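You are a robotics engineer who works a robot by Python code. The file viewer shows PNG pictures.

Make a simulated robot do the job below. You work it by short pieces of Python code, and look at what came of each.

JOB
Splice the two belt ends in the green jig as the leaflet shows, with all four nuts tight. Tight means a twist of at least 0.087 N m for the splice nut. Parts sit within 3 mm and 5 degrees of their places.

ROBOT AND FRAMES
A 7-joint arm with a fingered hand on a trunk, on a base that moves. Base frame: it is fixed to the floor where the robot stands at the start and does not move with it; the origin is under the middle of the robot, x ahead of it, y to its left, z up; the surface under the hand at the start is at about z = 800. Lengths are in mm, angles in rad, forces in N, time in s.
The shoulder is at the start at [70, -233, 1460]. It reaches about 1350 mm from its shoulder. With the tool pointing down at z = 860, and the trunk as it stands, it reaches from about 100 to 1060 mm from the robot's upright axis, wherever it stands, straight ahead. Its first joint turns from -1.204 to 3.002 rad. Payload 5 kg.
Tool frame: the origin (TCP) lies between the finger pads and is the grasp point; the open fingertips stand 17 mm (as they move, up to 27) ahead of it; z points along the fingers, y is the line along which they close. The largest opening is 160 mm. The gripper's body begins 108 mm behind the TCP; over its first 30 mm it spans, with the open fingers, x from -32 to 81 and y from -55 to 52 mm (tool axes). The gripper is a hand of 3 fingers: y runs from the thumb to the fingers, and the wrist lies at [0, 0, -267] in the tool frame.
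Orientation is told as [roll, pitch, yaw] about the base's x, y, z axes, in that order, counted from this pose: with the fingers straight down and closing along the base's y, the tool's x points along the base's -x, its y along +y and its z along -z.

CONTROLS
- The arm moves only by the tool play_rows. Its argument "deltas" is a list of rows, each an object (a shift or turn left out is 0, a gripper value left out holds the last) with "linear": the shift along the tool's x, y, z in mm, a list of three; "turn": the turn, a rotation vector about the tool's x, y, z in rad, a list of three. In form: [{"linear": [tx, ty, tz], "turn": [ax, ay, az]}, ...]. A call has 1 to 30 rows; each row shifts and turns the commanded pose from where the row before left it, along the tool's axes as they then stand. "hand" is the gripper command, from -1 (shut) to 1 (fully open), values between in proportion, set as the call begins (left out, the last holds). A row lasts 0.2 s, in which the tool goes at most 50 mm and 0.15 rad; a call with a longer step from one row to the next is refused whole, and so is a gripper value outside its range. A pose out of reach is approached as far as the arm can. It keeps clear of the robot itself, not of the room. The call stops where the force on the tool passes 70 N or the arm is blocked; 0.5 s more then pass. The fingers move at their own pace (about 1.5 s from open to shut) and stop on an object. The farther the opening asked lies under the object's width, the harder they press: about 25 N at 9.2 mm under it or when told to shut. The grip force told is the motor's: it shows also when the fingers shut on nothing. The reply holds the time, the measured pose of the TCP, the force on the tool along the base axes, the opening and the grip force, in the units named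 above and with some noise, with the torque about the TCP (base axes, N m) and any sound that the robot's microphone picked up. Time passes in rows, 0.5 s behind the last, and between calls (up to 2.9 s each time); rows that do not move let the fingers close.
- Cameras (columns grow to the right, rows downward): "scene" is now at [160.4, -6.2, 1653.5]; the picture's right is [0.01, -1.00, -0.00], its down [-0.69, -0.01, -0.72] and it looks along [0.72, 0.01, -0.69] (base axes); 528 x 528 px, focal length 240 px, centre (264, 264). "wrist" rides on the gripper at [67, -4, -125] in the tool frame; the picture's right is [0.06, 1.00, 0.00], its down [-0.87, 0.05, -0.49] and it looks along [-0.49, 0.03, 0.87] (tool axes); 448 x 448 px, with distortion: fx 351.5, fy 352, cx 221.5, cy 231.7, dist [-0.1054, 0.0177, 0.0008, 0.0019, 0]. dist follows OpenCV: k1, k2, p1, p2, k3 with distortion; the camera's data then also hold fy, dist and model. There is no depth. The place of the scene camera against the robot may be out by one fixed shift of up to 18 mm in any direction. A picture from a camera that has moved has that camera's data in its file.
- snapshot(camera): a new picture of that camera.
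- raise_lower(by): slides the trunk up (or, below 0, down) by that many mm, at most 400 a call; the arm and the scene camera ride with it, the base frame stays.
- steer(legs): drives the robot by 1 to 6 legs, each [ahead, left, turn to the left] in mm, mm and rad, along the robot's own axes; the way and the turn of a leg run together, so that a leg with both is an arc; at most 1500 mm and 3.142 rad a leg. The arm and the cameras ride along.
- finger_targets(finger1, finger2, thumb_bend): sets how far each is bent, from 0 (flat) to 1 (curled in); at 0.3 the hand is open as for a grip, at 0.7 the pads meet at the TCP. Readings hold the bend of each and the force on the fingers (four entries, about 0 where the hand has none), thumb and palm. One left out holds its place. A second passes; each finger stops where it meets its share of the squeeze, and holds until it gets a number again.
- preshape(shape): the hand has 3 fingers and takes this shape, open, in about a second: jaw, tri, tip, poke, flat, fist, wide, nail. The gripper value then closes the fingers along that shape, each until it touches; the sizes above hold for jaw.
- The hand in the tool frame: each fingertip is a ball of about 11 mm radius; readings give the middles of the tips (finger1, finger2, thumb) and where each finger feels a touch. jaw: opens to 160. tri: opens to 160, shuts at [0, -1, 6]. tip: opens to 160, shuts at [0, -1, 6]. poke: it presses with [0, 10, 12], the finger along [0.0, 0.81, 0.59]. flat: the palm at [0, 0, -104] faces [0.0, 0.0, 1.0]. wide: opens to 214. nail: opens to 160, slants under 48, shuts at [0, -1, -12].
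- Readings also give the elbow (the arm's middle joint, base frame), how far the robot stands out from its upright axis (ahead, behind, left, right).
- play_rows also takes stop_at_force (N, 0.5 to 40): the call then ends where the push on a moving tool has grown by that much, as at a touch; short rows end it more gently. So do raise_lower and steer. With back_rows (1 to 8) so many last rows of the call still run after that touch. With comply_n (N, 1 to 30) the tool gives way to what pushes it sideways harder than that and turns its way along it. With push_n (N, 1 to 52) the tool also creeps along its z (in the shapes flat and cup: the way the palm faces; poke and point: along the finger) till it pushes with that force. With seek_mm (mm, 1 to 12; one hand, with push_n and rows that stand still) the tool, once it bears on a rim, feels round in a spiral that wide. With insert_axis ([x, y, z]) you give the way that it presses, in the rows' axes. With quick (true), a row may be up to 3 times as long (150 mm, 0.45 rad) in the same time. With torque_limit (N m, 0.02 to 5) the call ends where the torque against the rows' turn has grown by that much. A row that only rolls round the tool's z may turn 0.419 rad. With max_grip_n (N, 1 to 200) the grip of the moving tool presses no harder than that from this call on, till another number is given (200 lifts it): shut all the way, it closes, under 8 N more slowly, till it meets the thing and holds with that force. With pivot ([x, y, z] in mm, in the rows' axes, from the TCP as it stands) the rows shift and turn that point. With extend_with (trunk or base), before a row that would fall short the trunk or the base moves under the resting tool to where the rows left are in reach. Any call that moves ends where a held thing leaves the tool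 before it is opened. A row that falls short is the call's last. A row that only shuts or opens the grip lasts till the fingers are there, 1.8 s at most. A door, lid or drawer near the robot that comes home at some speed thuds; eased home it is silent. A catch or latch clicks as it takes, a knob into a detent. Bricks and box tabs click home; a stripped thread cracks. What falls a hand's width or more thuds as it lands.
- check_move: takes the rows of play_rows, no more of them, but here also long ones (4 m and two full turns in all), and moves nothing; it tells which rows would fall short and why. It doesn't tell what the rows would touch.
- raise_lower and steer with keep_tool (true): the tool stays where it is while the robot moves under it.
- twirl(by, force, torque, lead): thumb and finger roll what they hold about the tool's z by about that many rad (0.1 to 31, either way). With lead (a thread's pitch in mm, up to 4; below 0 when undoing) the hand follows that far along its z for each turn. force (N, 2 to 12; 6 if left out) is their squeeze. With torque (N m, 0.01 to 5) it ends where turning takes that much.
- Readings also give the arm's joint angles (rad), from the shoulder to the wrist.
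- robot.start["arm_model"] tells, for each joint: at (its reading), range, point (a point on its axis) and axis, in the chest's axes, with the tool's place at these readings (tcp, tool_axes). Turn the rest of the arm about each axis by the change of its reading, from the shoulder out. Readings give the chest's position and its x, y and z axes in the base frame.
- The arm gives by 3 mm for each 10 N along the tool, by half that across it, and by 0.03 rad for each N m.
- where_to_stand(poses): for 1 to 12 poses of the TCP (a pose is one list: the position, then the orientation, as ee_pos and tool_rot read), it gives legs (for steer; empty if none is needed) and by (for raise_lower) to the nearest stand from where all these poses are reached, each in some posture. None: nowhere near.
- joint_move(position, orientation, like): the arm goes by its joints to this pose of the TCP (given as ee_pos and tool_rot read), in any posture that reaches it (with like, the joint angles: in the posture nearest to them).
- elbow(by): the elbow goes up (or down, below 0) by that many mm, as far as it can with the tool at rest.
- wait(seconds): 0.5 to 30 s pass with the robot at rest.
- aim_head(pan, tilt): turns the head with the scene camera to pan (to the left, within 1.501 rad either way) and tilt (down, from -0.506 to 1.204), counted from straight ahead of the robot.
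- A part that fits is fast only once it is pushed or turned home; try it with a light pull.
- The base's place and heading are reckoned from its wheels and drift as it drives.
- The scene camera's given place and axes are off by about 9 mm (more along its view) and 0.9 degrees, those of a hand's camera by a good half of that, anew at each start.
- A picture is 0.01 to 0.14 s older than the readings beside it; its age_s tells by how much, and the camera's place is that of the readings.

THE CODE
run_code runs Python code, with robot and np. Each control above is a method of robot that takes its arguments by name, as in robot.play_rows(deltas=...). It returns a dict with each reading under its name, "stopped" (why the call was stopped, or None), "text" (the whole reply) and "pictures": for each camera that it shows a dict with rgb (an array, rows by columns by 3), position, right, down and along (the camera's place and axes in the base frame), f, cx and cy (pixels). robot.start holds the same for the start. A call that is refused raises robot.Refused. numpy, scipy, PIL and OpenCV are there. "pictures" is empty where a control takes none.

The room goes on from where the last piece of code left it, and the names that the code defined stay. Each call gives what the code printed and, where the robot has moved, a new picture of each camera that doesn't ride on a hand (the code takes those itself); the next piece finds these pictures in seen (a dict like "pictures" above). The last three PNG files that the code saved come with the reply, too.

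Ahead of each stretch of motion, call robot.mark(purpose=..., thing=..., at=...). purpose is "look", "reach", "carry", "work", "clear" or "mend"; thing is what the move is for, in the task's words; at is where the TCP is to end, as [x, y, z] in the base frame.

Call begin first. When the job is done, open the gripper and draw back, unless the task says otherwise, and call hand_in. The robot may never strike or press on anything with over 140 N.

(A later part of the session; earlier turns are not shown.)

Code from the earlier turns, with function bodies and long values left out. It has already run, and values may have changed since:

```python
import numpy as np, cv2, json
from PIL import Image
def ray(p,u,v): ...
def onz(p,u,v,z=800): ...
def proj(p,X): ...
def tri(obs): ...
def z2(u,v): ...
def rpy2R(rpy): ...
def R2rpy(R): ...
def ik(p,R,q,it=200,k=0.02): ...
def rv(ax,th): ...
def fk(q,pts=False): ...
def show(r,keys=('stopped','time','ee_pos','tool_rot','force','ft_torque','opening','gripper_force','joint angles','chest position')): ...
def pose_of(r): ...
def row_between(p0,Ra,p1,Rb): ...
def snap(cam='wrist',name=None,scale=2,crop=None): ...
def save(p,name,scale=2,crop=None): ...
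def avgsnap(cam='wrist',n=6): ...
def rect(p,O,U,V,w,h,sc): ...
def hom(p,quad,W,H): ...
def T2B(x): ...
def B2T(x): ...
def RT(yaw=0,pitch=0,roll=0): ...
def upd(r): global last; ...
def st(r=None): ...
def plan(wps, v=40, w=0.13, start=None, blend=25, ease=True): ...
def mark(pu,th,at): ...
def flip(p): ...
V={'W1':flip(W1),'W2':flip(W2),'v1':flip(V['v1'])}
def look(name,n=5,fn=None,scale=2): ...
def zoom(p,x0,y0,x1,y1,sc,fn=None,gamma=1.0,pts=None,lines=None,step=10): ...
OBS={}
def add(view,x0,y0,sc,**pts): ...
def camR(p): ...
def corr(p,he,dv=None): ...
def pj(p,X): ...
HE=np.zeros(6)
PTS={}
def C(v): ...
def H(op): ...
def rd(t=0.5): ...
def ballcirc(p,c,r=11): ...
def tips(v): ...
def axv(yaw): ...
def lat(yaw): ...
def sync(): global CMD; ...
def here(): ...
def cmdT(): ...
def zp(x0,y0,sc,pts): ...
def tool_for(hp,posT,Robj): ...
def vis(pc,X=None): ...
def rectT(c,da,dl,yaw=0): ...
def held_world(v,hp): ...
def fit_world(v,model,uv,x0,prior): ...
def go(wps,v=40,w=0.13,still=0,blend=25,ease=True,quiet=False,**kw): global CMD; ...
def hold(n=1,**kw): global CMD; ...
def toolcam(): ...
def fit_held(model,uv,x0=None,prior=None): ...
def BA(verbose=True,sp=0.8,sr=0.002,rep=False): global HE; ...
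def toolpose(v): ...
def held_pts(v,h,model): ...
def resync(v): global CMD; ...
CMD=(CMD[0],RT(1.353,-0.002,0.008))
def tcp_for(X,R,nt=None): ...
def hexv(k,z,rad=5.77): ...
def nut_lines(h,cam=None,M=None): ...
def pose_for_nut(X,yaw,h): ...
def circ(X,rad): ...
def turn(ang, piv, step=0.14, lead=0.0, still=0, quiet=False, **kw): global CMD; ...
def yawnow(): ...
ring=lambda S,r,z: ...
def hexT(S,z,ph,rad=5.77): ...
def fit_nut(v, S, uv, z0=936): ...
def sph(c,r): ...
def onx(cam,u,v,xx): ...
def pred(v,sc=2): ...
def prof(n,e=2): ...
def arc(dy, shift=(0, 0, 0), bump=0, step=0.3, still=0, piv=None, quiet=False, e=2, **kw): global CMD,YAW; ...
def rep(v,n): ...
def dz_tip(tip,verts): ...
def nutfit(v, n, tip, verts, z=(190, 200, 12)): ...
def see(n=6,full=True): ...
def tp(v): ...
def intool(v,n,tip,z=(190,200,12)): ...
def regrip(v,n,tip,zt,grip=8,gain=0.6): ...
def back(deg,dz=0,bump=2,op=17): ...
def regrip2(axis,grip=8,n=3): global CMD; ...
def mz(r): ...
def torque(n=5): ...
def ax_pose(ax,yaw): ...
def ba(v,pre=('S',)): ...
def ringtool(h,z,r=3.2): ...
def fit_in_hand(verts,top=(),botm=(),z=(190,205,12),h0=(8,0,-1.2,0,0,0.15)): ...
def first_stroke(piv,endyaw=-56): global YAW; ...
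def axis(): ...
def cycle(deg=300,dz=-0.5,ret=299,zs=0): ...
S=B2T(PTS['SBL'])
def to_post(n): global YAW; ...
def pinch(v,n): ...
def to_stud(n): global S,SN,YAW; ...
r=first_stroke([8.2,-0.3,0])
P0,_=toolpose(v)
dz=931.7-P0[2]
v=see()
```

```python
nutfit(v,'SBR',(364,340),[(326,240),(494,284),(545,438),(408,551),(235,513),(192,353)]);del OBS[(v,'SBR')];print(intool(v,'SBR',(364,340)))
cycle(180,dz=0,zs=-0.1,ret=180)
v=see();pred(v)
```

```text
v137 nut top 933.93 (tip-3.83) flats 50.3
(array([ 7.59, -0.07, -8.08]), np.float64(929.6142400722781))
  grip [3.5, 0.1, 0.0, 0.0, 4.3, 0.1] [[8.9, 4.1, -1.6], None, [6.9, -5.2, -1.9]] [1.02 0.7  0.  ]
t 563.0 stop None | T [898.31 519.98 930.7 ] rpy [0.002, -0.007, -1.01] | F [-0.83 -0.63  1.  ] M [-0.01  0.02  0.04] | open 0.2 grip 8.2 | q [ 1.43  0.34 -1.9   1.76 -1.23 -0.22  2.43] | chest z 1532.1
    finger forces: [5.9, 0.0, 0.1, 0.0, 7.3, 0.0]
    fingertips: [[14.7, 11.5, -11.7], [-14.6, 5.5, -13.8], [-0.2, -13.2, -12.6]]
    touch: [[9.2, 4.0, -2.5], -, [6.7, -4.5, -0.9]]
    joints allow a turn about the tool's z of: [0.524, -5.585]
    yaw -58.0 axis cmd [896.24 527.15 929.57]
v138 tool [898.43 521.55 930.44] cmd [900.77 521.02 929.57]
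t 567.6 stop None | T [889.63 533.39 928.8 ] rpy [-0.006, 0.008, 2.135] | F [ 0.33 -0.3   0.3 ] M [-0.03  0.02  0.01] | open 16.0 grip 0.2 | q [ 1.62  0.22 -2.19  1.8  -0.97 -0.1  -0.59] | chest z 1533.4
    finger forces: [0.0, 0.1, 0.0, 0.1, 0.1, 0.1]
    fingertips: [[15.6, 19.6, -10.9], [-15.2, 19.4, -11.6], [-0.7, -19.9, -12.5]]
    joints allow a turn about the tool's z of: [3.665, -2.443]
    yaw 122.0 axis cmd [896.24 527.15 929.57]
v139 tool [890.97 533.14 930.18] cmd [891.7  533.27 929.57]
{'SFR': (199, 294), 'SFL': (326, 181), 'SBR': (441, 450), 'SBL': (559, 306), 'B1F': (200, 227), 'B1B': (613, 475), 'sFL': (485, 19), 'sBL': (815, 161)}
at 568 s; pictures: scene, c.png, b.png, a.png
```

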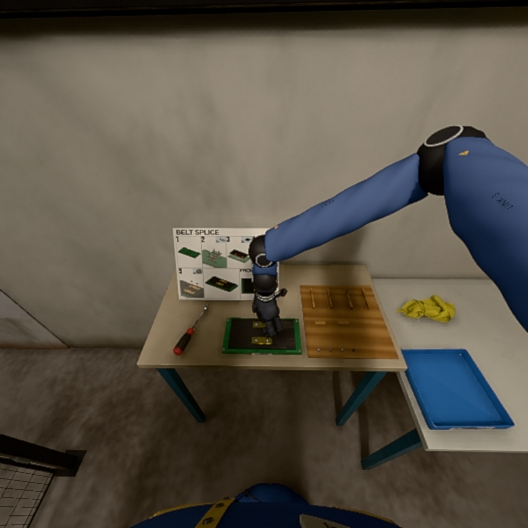

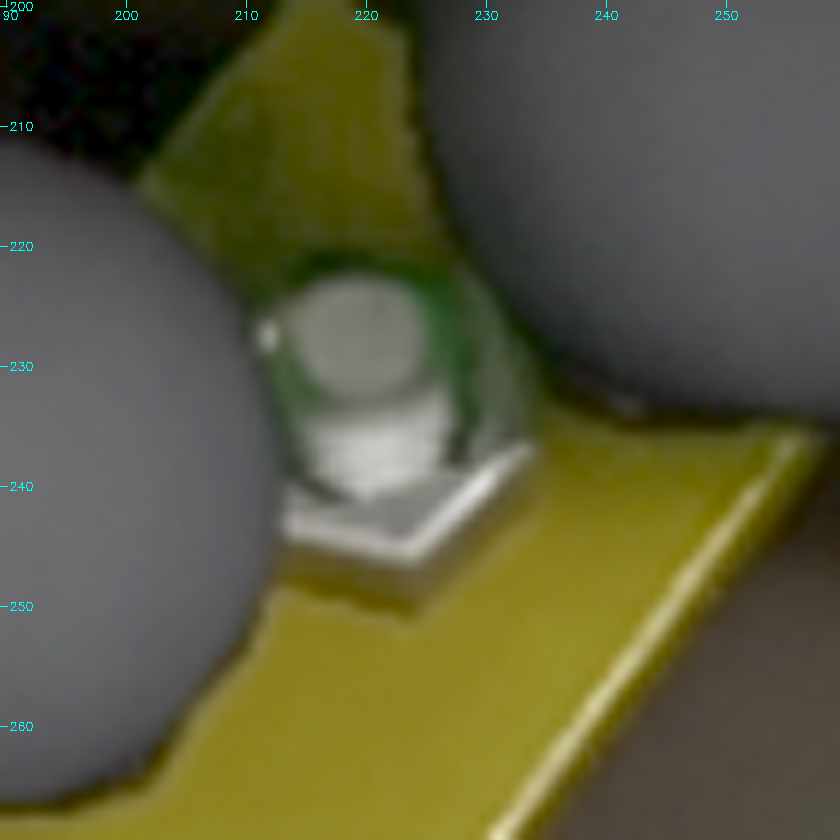

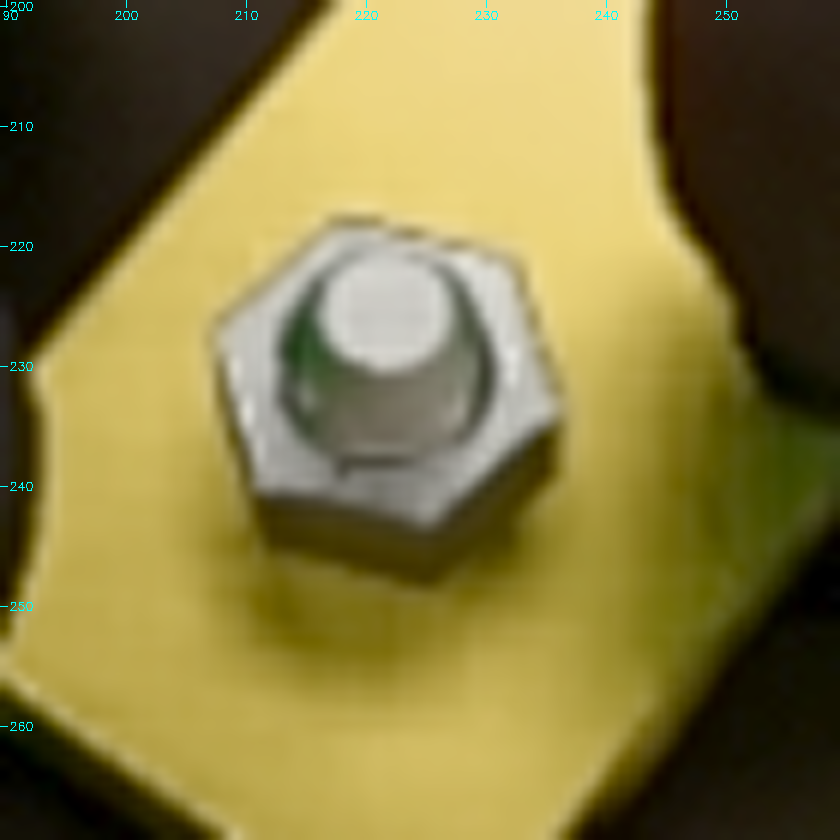

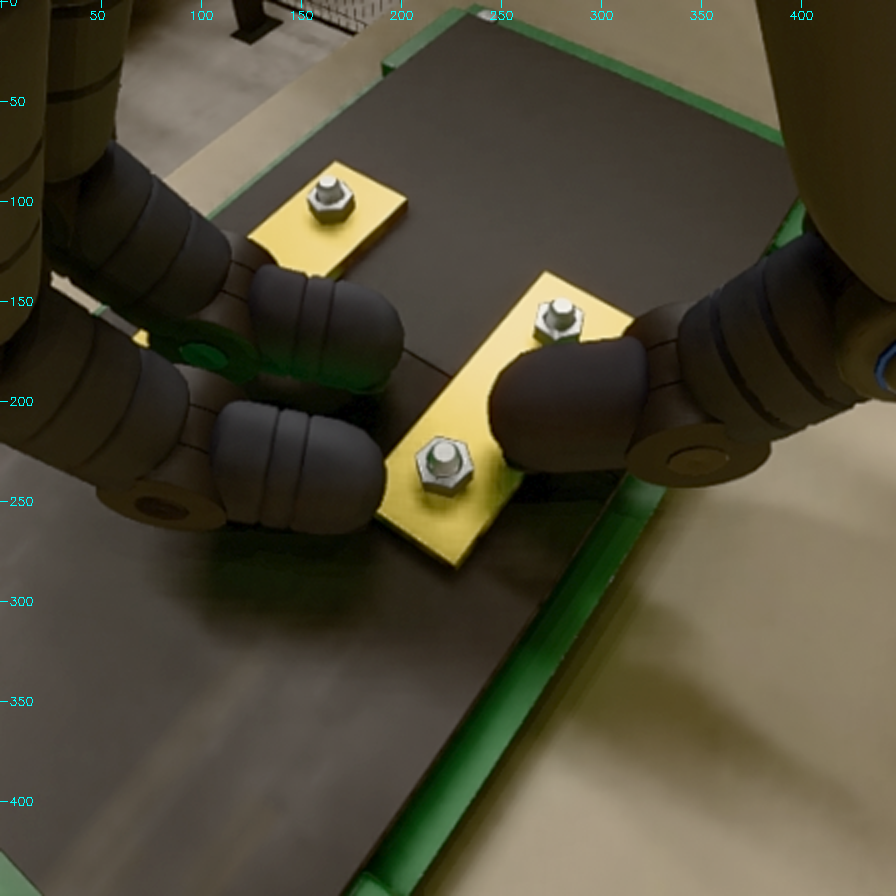

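```python
nutfit(v,'SBR',(385,312),[(337,216),(514,258),(563,411),(431,527),(254,492),(212,329)]);del OBS[(v,'SBR')];print(intool(v,'SBR',(385,312)))
p,R=CMD;d=np.array([-0.7,-1.1,-0.2]);mark('work','splice nut',ax_pose(axis(),10)[0])
go((B2T(p+R@d),R),v=10,quiet=True,ease=False)
r=hold(1,hand=-1,max_grip_n=25)
r=arc(np.radians(-112),step=0.09,torque_limit=0.13,still=2,e=1);print('Mz',mz(r))
torque(2)
v=see(4,False)
```

```text
v139 nut top 933.70 (tip-4.06) flats 51.1
(array([ 6.3 , -0.63, -7.52]), np.float64(930.1778587719746))
t 569.5 stop None | T [891.33 532.85 930.7 ] rpy [-0.005, 0.008, 2.133] | F [ 1.38  0.31 -0.9 ] M [0.05 0.02 0.01] | open 0.0 grip 11.5 | q [ 1.62  0.22 -2.19  1.8  -0.97 -0.1  -0.59] | chest z 1533.5
    mean force: [0.0, -0.14, 0.38]
    finger forces: [9.5, 0.0, 0.0, 0.0, 10.9, 0.0]
    fingertips: [[14.5, 11.8, -11.5], [-16.0, 2.5, -15.8], [-0.9, -12.2, -12.5]]
    touch: [[8.8, 5.4, -0.8], -, [7.3, -3.7, -3.5]]
    joints allow a turn about the tool's z of: [3.665, -2.443]
t 574.7 stop None | T [902.21 528.93 930.4 ] rpy [-0.003, -0.005, 0.178] | F [-0.48 -1.57  2.9 ] M [-0.    0.06  0.07] | open 0.0 grip 24.9 | q [ 1.45  0.32 -1.93  1.75 -1.2  -0.2   1.25] | chest z 1531.9
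    mean force: [-1.14, -1.19, 3.63]
    finger forces: [18.3, 0.1, 0.1, 0.1, 22.5, 0.1]
    fingertips: [[15.5, 11.7, -10.2], [-15.1, 1.6, -16.4], [-0.6, -11.8, -12.0]]
    touch: [[8.9, 5.3, 0.2], -, [4.9, -4.8, -2.0]]
    joints allow a turn about the tool's z of: [1.745, -4.363]
    yaw 10.0 axis cmd [896.8  528.32 929.77]
Mz 0.06008080355774921
Mz about nut [0.007, 0.047] mean 0.027 F [-0.76 -2.1   3.45] M [0.005, 0.087, 0.04] [18.0, 0.0, 0.0, 0.1, 22.2, 0.0] [[9.5, 4.8, -0.4], None, [5.6, -4.6, -2.1]]
v140 tool [901.99 529.51 929.7 ] cmd [904.18 530.23 929.77]
at 576 s; pictures: scene, b.png
```

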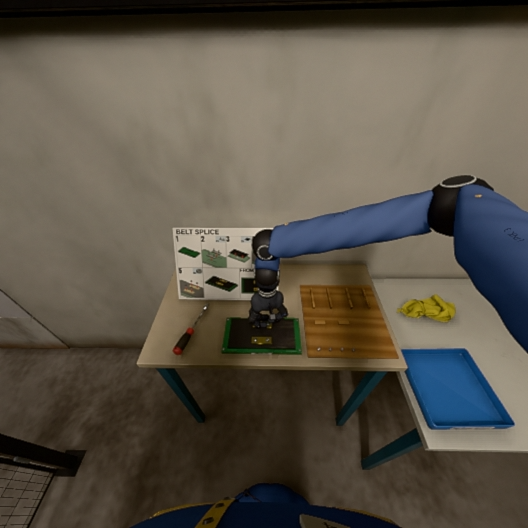

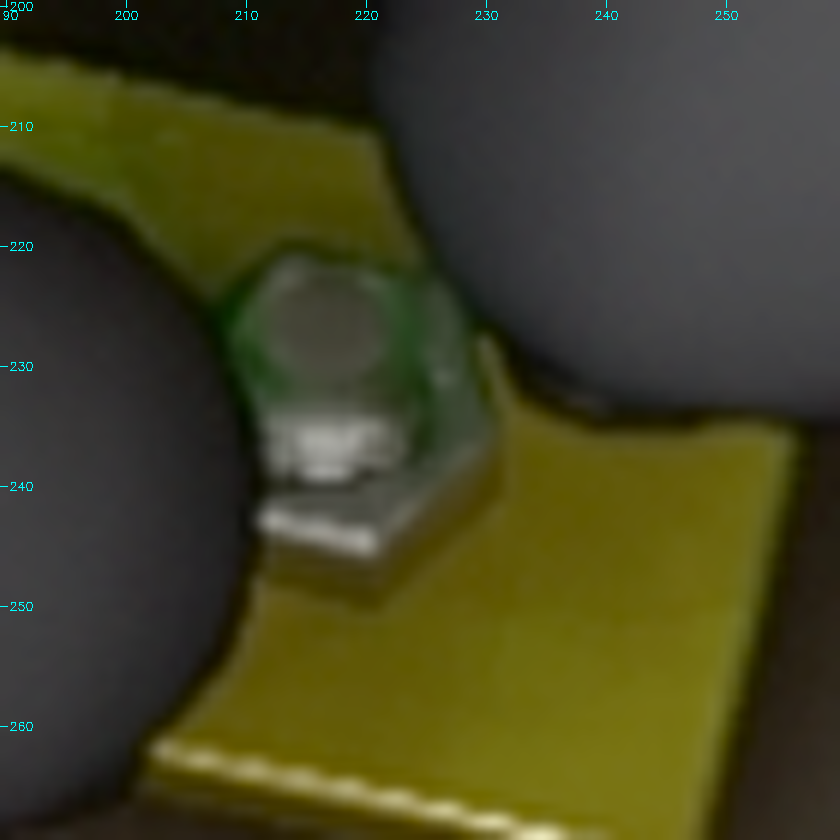

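```python
mark('work','splice nut',ax_pose(axis(),-45)[0])
r=arc(np.radians(-55),shift=(0,-0.2,0.2),step=0.06,torque_limit=0.12,still=2,e=1);print('Mz',mz(r))
torque(4)
v=see(4,False)
```

```text
t 577.4 stop stopped in row 6: the torque grew by the amount asked; the commanded pose is now the measured one | T [902.7  527.62 931.4 ] rpy [0.005, -0.004, -0.052] | F [ 0.47 -2.39  1.7 ] M [0.1  0.05 0.07] | open 0.0 grip 25.1 | q [ 1.42  0.33 -1.9   1.75 -1.22 -0.21  1.46] | chest z 1535.0
    finger forces: [17.6, 0.1, 0.1, 0.1, 21.9, 0.1]
    fingertips: [[15.5, 11.7, -10.2], [-15.0, 0.1, -15.5], [-0.6, -11.8, -12.0]]
    touch: [[9.0, 5.3, -0.1], -, [4.2, -5.6, -2.4]]
    joints allow a turn about the tool's z of: [1.571, -4.712]
    stopped in row 6: the torque grew by the amount asked; the commanded pose is now the measured one
    yaw -3.0 axis cmd [896.8  528.28 929.82]
Mz 0.05171240073619834
Mz about nut [0.027, 0.03, 0.006, -0.001] mean 0.016 F [ 0.31 -0.95  1.12] M [0.045, 0.014, 0.022] [10.9, 0.0, 0.0, 0.0, 10.6, 0.0] [[8.6, 4.0, 0.5], None, [5.8, -5.0, -0.7]]
v141 tool [901.06 527.32 931.13] cmd [904.42 528.48 929.82]
at 579 s; pictures: scene, b.png
```

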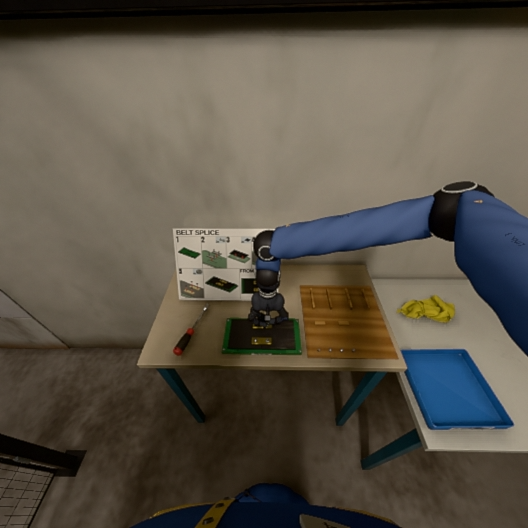

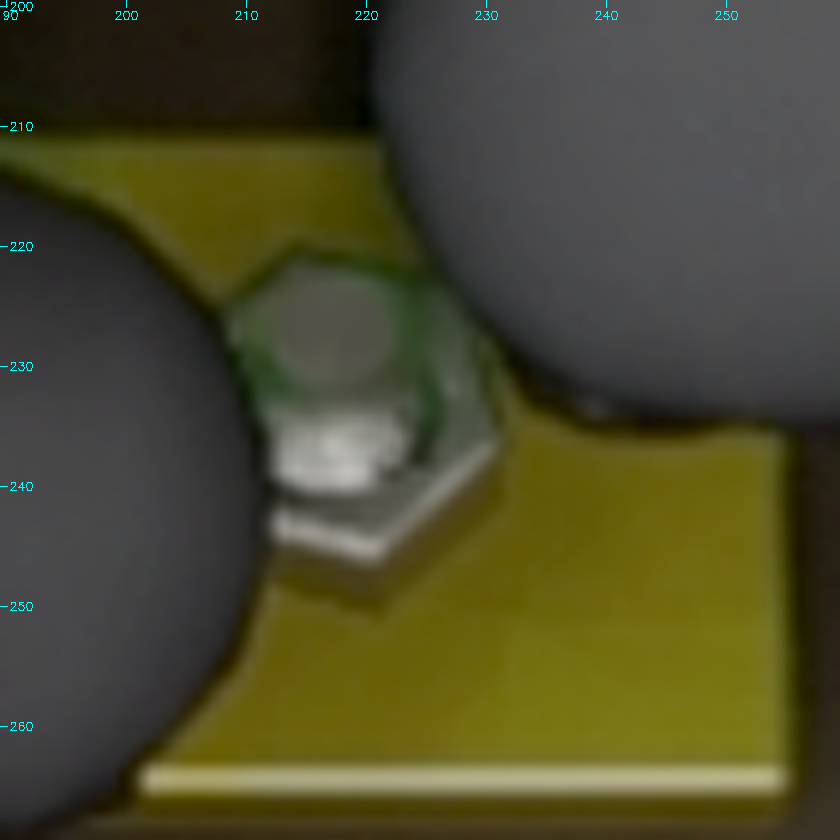

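```python
mark('work','splice nut',ax_pose(axis(),117)[0])
upd(robot.play_rows(deltas=[{'linear':[0,0,0]}],hand=H(14)))
p,R=CMD;ax=axis()
go([ax_pose(ax+[0,0,3.5],0)]+[ax_pose(ax+[0,0,4],y) for y in(25,50,75)]+[ax_pose(ax+[0,0,-1.2],117)],v=20,w=0.14,blend=3,still=1);YAW=np.radians(117)
v=see();pred(v)
```

```text
t 584.6 stop None | T [889.81 532.92 928.2 ] rpy [-0.004, 0.0, 2.039] | F [ 0.58  0.43 -0.4 ] M [-0.04 -0.    0.02] | open 14.1 grip 0.1 | q [ 1.6   0.23 -2.18  1.79 -0.98 -0.1  -0.51] | chest z 1535.6
    finger forces: [0.2, 0.1, 0.0, 0.0, 0.1, 0.0]
    fingertips: [[14.8, 18.3, -10.7], [-14.2, 17.4, -12.2], [-0.5, -19.1, -12.7]]
    joints allow a turn about the tool's z of: [3.665, -2.618]
v142 tool [889.54 532.26 928.59] cmd [892.81 534.77 928.62]
{'SFR': (188, 309), 'SFL': (306, 186), 'SBR': (453, 445), 'SBL': (554, 293), 'B1F': (178, 242), 'B1B': (622, 457), 'sFL': (443, 17), 'sBL': (781, 135)}
at 585 s; pictures: scene, b.png, a.png
```

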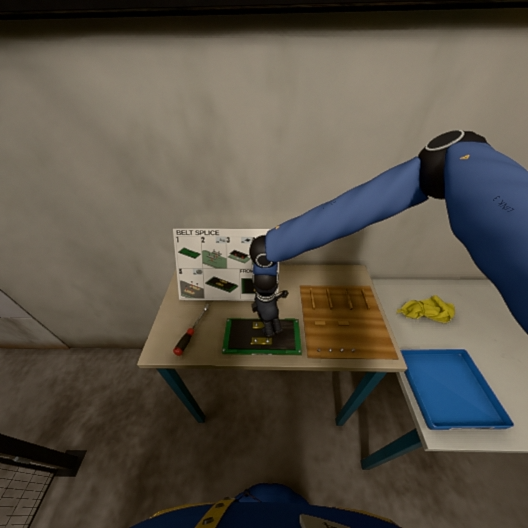

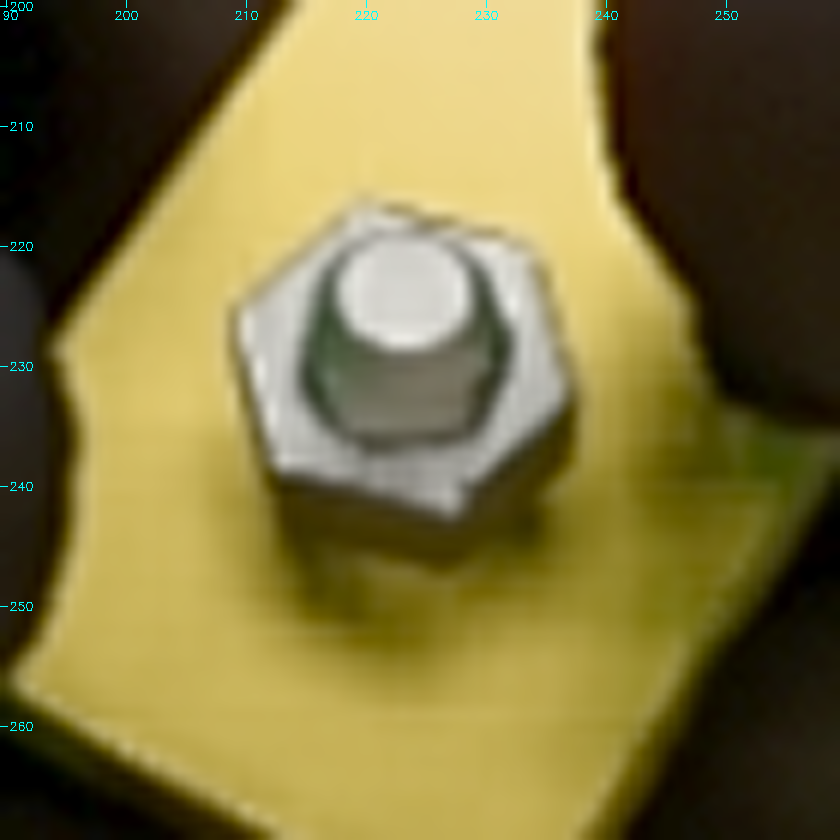

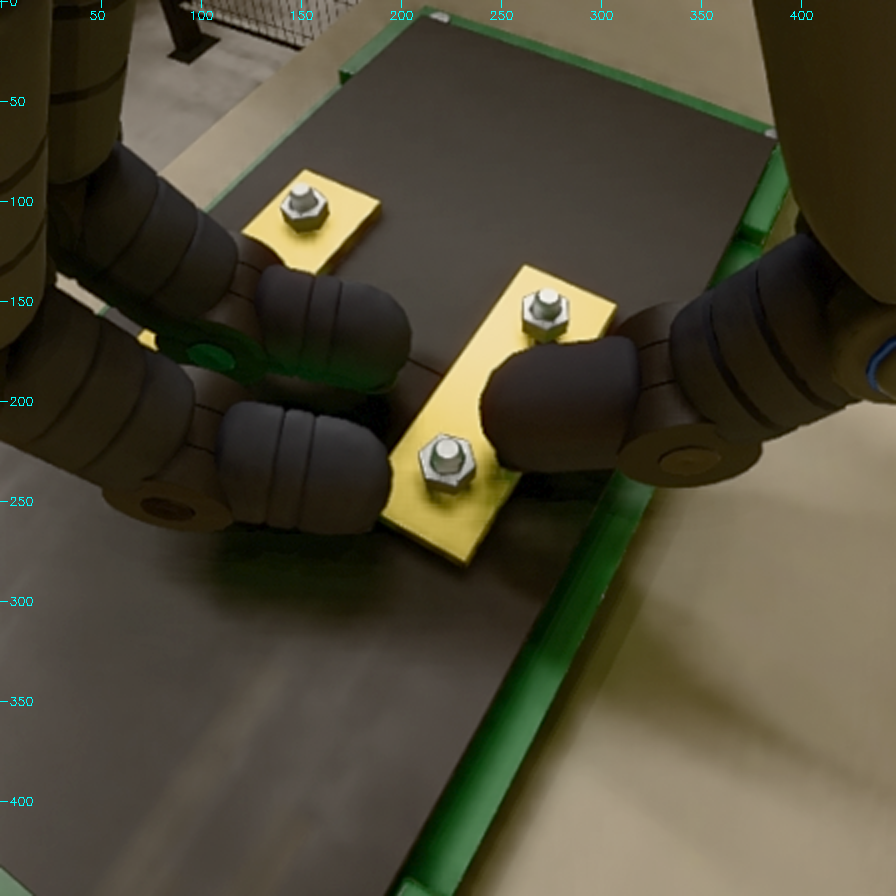

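```python
nutfit(v,'SBR',(405,292),[(362,200),(535,247),(577,398),(455,521),(270,469),(230,315)]);del OBS[(v,'SBR')];print(intool(v,'SBR',(405,292)))
p,R=CMD;d=np.array([-0.8,-1.6,-0.3]);mark('work','splice nut',ax_pose(axis(),67)[0])
go((B2T(p+R@d),R),v=10,quiet=True,ease=False)
r=hold(3,hand=-1,max_grip_n=25)
r=arc(np.radians(-50),step=0.06,torque_limit=0.16,still=2,e=1);print('Mz',mz(r))
torque(4)
v=see(4,False)
```

```text
v142 nut top 933.40 (tip-4.35) flats 44.7
(array([ 6.42, -1.26, -9.15]), np.float64(928.5935047478695))
t 586.4 stop None | T [890.34 535.47 929.8 ] rpy [-0.003, 0.0, 2.039] | F [ 1.37 -0.23  1.  ] M [ 0.01 -0.01  0.03] | open 0.0 grip 25.0 | q [ 1.6   0.22 -2.17  1.79 -0.98 -0.1  -0.51] | chest z 1535.5
    mean force: [0.44, -0.44, 0.16]
    finger forces: [15.4, 0.0, 0.1, 0.0, 18.9, 0.0]
    fingertips: [[15.1, 12.3, -11.0], [-14.7, 0.6, -15.7], [-0.6, -12.3, -12.7]]
    touch: [[9.3, 5.7, -1.4], -, [6.1, -5.2, -3.8]]
    joints allow a turn about the tool's z of: [3.665, -2.618]
t 592.9 stop None | T [898.01 535.26 929.6 ] rpy [-0.003, 0.003, 1.178] | F [ 1.44 -0.42  0.5 ] M [-0.03  0.01  0.18] | open 0.0 grip 25.0 | q [ 1.52  0.27 -2.05  1.76 -1.1  -0.14  0.3 ] | chest z 1533.1
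    mean force: [1.13, -1.43, 0.85]
    finger forces: [21.9, 0.1, 0.0, 0.0, 26.8, 0.0]
    fingertips: [[15.2, 12.9, -10.1], [-14.7, 0.6, -15.7], [0.1, -12.5, -11.9]]
    touch: [[8.5, 5.3, 0.5], -, [4.5, -4.6, -2.0]]
    joints allow a turn about the tool's z of: [2.793, -3.491]
    yaw 67.0 axis cmd [897.86 529.71 928.92]
Mz 0.16646507789871787
Mz about nut [0.097, 0.106, 0.121, 0.108] mean 0.108 F [ 1.22 -1.17  1.  ] M [-0.005, 0.02, 0.118] [22.1, 0.1, 0.0, 0.0, 26.0, 0.1] [[9.1, 6.3, -0.3], None, [4.7, -5.2, -2.2]]
v143 tool [897.51 535.4  931.13] cmd [900.28 536.95 928.92]
at 595 s; pictures: scene, b.png
```

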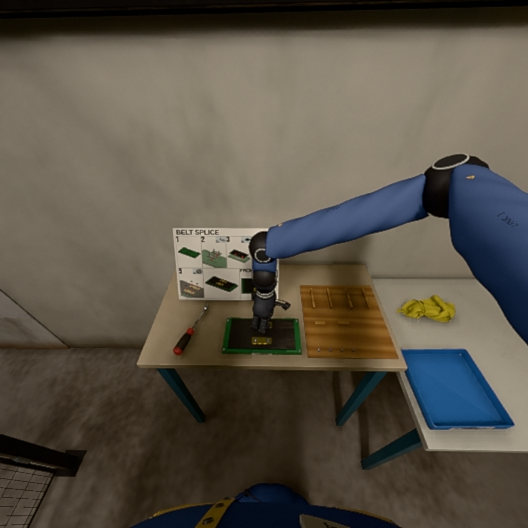

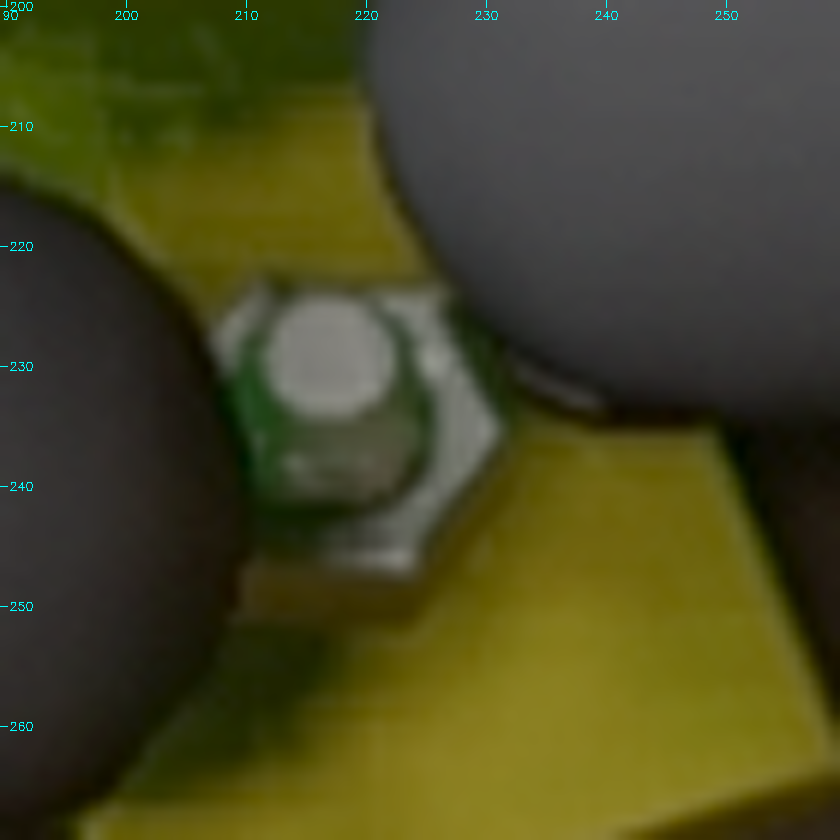

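```python
mark('work','splice nut',ax_pose(axis(),53)[0])
r=arc(np.radians(-14),shift=(0.1,-0.1,0),step=0.04,torque_limit=0.09,still=2,e=1);print('Mz',mz(r))
torque(3)
v=see(4,False)
```

```text
t 598.2 stop None | T [899.09 534.38 929.9 ] rpy [-0.005, 0.001, 0.929] | F [3.15 1.29 2.4 ] M [-0.02  0.    0.18] | open 0.0 grip 25.0 | q [ 1.5   0.28 -2.02  1.76 -1.12 -0.16  0.53] | chest z 1534.6
    mean force: [3.26, 0.28, 3.24]
    finger forces: [24.0, 0.0, 0.0, 0.0, 30.1, 0.0]
    fingertips: [[15.2, 12.9, -10.1], [-14.7, 0.6, -15.7], [0.1, -12.5, -11.9]]
    touch: [[9.1, 6.3, 0.9], -, [5.6, -5.2, -2.7]]
    joints allow a turn about the tool's z of: [2.443, -3.665]
    yaw 53.0 axis cmd [897.96 529.61 928.92]
Mz 0.16670535706205963
Mz about nut [0.169, 0.137, 0.198] mean 0.168 F [3.13 1.61 3.3 ] M [-0.04, 0.021, 0.18] [24.7, 0.0, 0.1, 0.1, 30.9, 0.1] [[8.6, 5.8, -0.2], None, [4.7, -5.3, -2.1]]
v144 tool [899.87 533.96 929.8 ] cmd [902.05 536.05 928.92]
at 600 s; pictures: scene, b.png
```

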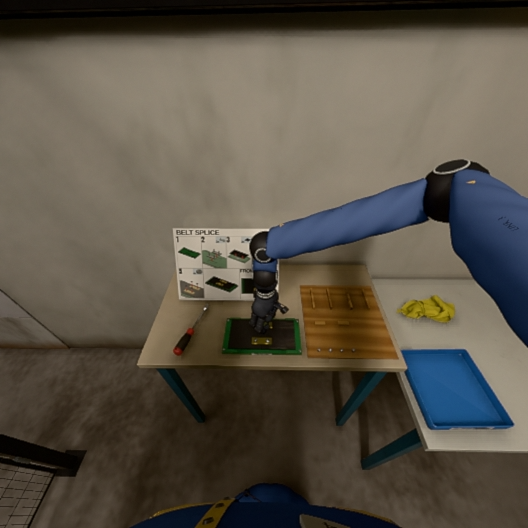

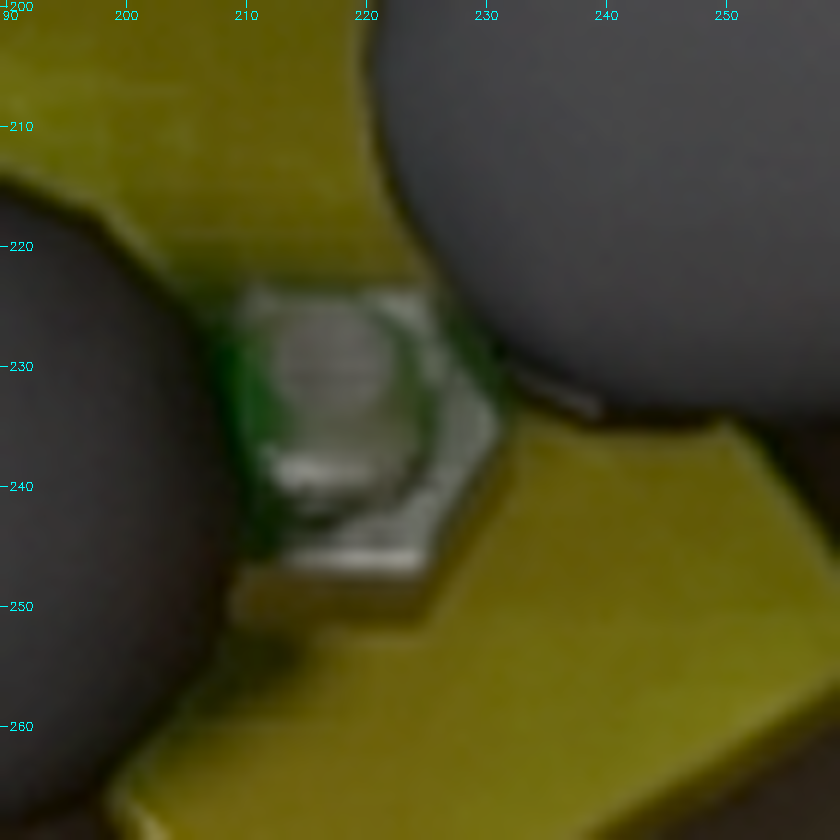

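```python
ax=axis()
mark('clear','splice nut',[835,520,1060])
hold(1,hand=H(17),max_grip_n=200)
go([ax_pose(ax+[0,0,48],53)],v=30,quiet=True)
go([(np.array([835,520,1060.]),RT(np.radians(53)))],v=35,hand=1,still=2)
v=see(8)
c=corr(V[v],HE);q=pj(c,np.array([PTS[k] for k in('SFR','SFL','SBR','SBL')]));print(q)
m=q.mean(0).astype(int);x0=max(0,m[0]-75);y0=min(max(0,m[1]-75),298)
zoom(V[v],x0,y0,x0+150,y0+150,6,'b.png',gamma=0.7);print(x0,y0);pred(v)
```

```text
t 601.7 stop None | T [899.06 534.16 929.9 ] rpy [-0.003, 0.001, 0.929] | F [-0.69 -1.01  0.3 ] M [0.04 0.   0.  ] | open 16.5 grip 0.0 | q [ 1.5   0.28 -2.02  1.76 -1.12 -0.15  0.53] | chest z 1534.6
    mean force: [-0.11, -0.07, 0.42]
    finger forces: [0.0, 0.9, 0.1, 0.1, 0.0, 0.0]
    fingertips: [[15.3, 18.6, -11.0], [-15.4, 18.9, -12.0], [-1.0, -21.3, -12.7]]
    touch: [-, [-23.2, 24.5, -7.0], -]
    joints allow a turn about the tool's z of: [2.443, -3.665]
t 604.6 stop None | T [ 831.61  518.06 1060.6 ] rpy [0.0, -0.003, 0.921] | F [ 0.42 -0.27 -1.3 ] M [ 0.03  0.   -0.03] | open 160.0 grip 0.1 | q [ 1.65  0.35 -1.92  2.05 -1.25 -0.09  0.75] | chest z 1533.9
    mean force: [-0.22, 0.08, 0.15]
    finger forces: [0.0, 0.1, 0.1, 0.0, 0.0, 0.0]
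    fingertips: [[14.0, 90.6, 7.7], [-15.9, 91.0, 7.1], [-0.4, -91.9, 4.8]]
    joints allow a turn about the tool's z of: [2.269, -3.84]
v145 tool [ 832.23  519.47 1059.65] cmd [ 835.  520. 1060.]
[[213.68 294.54]
 [183.54 249.64]
 [283.84 248.36]
 [251.57 208.88]]
158 175
{'SFR': (428, 590), 'SFL': (368, 500), 'SBR': (568, 497), 'SBL': (504, 418), 'B1F': (336, 594), 'B1B': (583, 438), 'sB': (803, 709), 'sFL': (197, 366), 'sBL': (414, 256)}
at 605 s; pictures: scene, a.png, b.png
```

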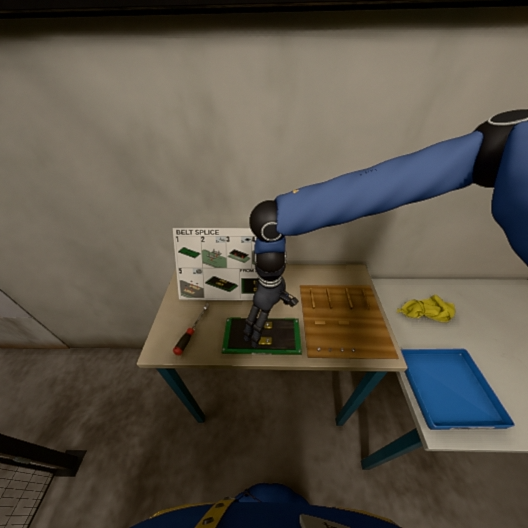

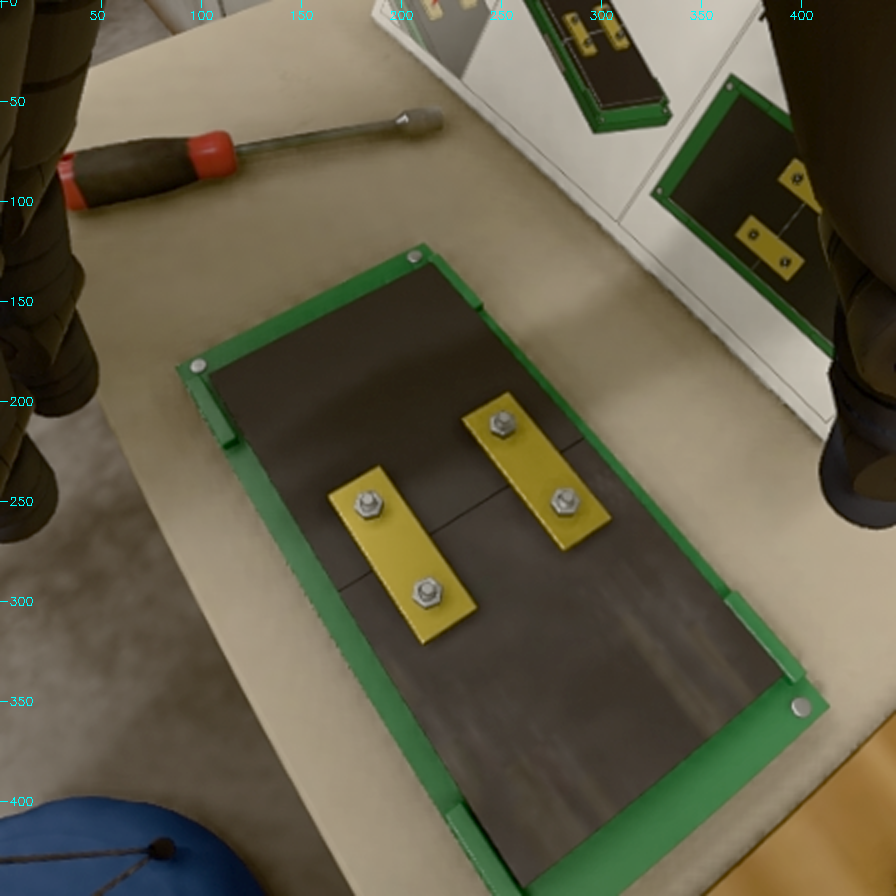

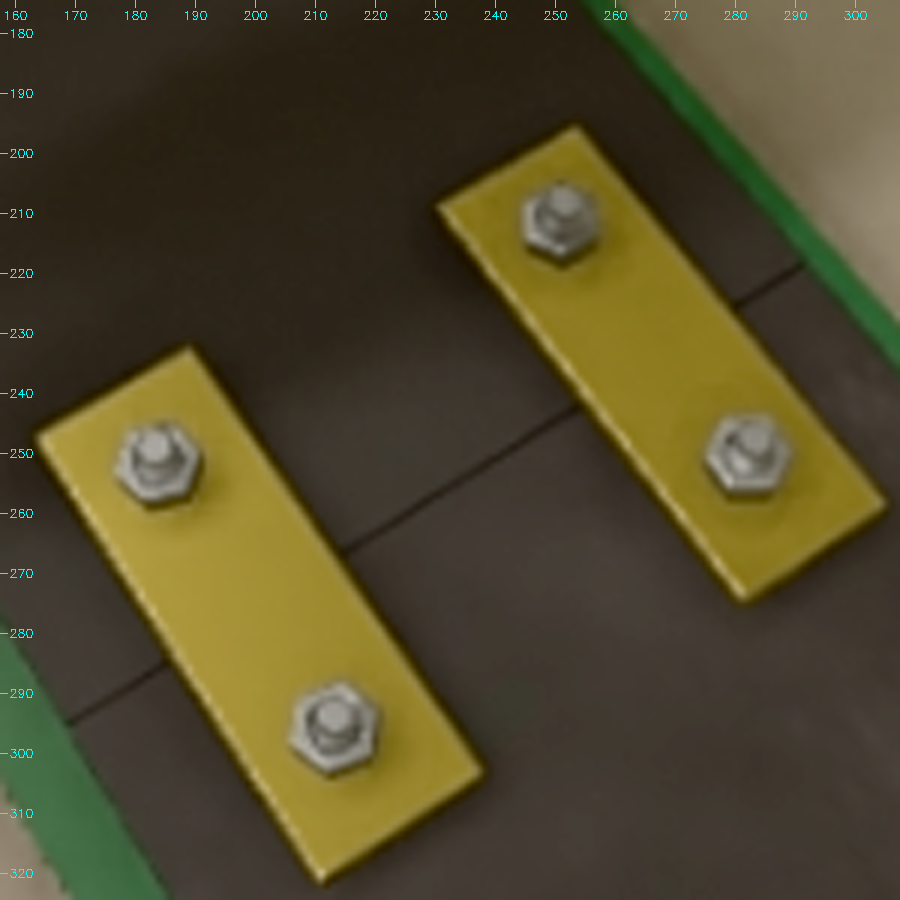

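```python
add(v,158,175,6,SFL=(157,444),SFR=(335,714),SBL=(563,203),SBR=(754,441),B1F=(68,724),B1B=(807,263));add(v,0,0,2,sFL=(198,366),sBL=(414,257),sB=(801,707))
ba(v);c=C(v)
for nm,qs,ss in(('front',[(35,437),(190,344),(486,771),(322,885)],('SFL','SFR')),('back',[(436,206),(577,124),(888,504),(744,603)],('SBL','SBR'))):
    P=np.array([B2T(onz(c,*q,928.2)) for q in zp(158,175,6,qs)]);d=(P[0]+P[1]-P[2]-P[3])/2
    print(nm,'centre',P.mean(0),'studs mid',(B2T(PTS[ss[0]])+B2T(PTS[ss[1]]))/2,'angle',np.degrees(np.arctan2(d[0],d[1])),'len',np.linalg.norm(d))
L=[pj(c,hexT(B2T(PTS[k]),B2T(PTS[k])[2]-4.45,np.radians(a))) for k,a in(('SFR',8),('SBL',19),('SFL',8),('SBR',55))]
zoom(V[v],158,175,308,325,6,'b.png',gamma=0.7,lines=L)
s=robot.snapshot(camera='scene')['pictures']['scene']['rgb'];Image.fromarray(s[200:460,120:528]).resize((1224,780),Image.BICUBIC).save('a.png')
```

```text
v145 dv [-0.54 -0.92  1.03] [ 0.3 -0.3  0.7] [('B1B', [-1.0, -0.2])]
SBL [894.19 570.08 937.65]; SBR [894.21 528.18 937.74]; SFL [830.32 569.61 938.11]; SFR [830.41 527.95 937.58]

front centre [830.96 549.13 928.2 ] studs mid [830.37 548.78 937.85] angle 0.08706567242317798 len 70.27263625678037
back centre [894.94 548.74 928.2 ] studs mid [894.2  549.13 937.7 ] angle 0.35482655101608174 len 70.2083641897487
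at 605 s; pictures: b.png, a.png
```

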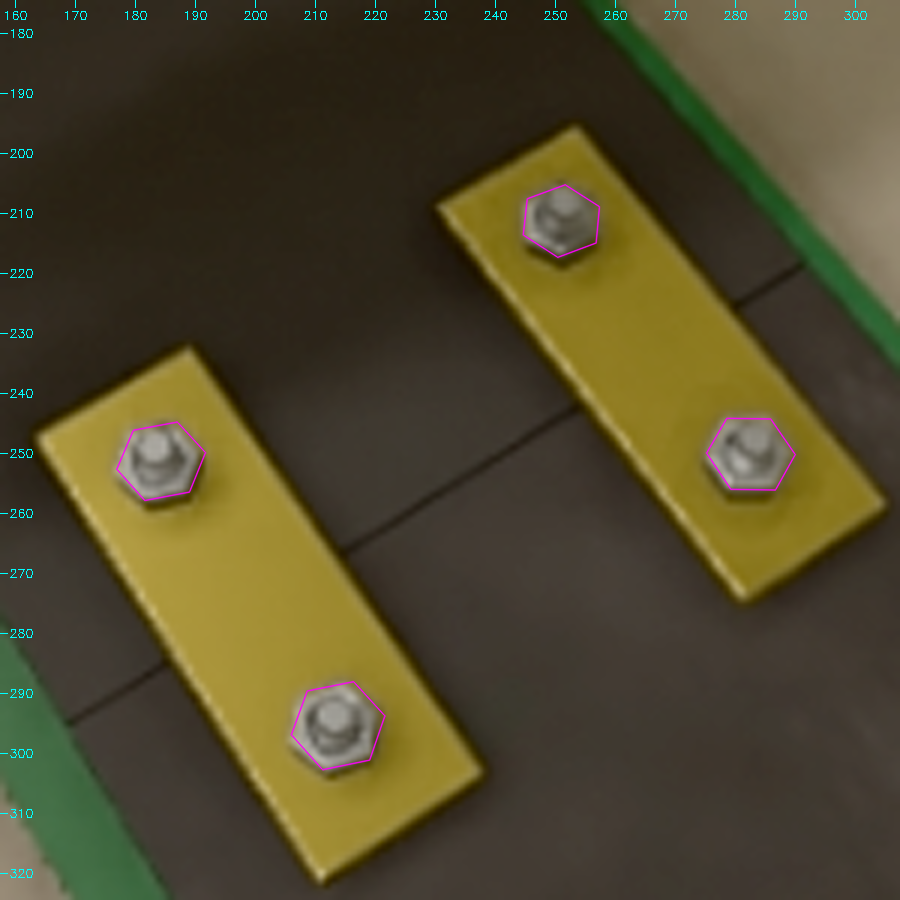

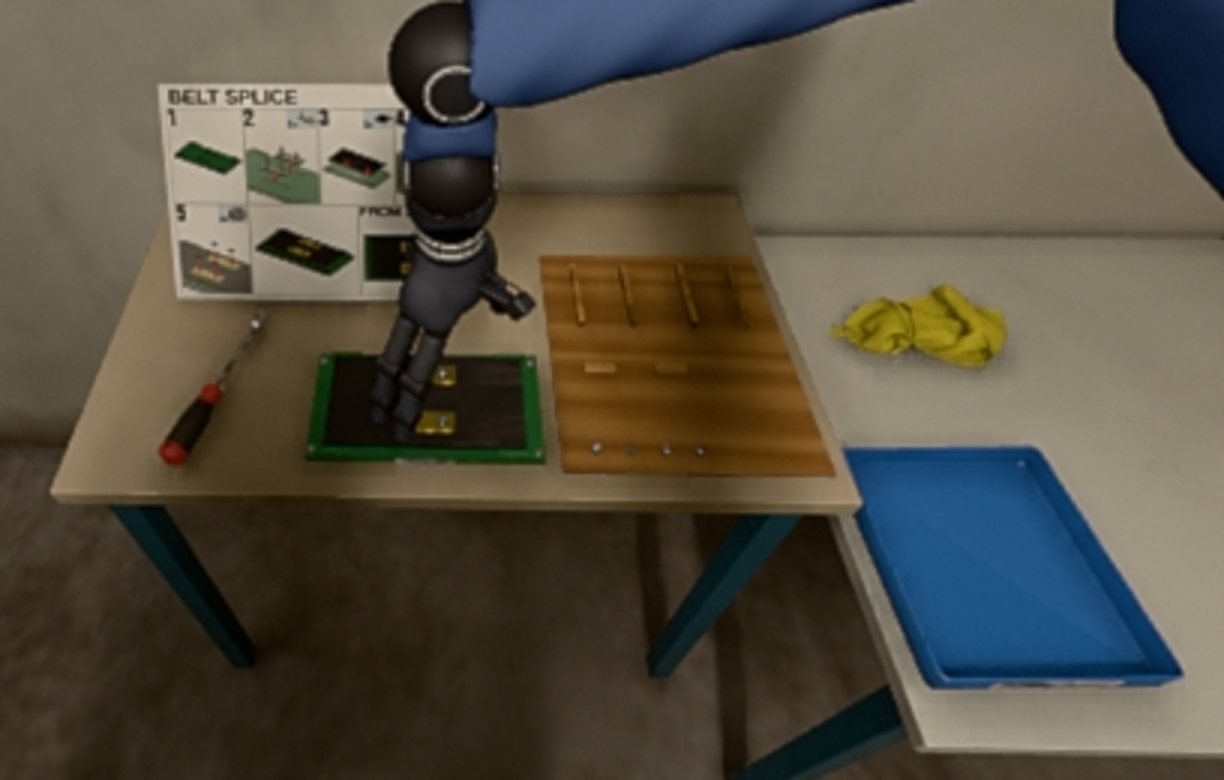

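Request:
hand_in()

```text
Handed in.
```

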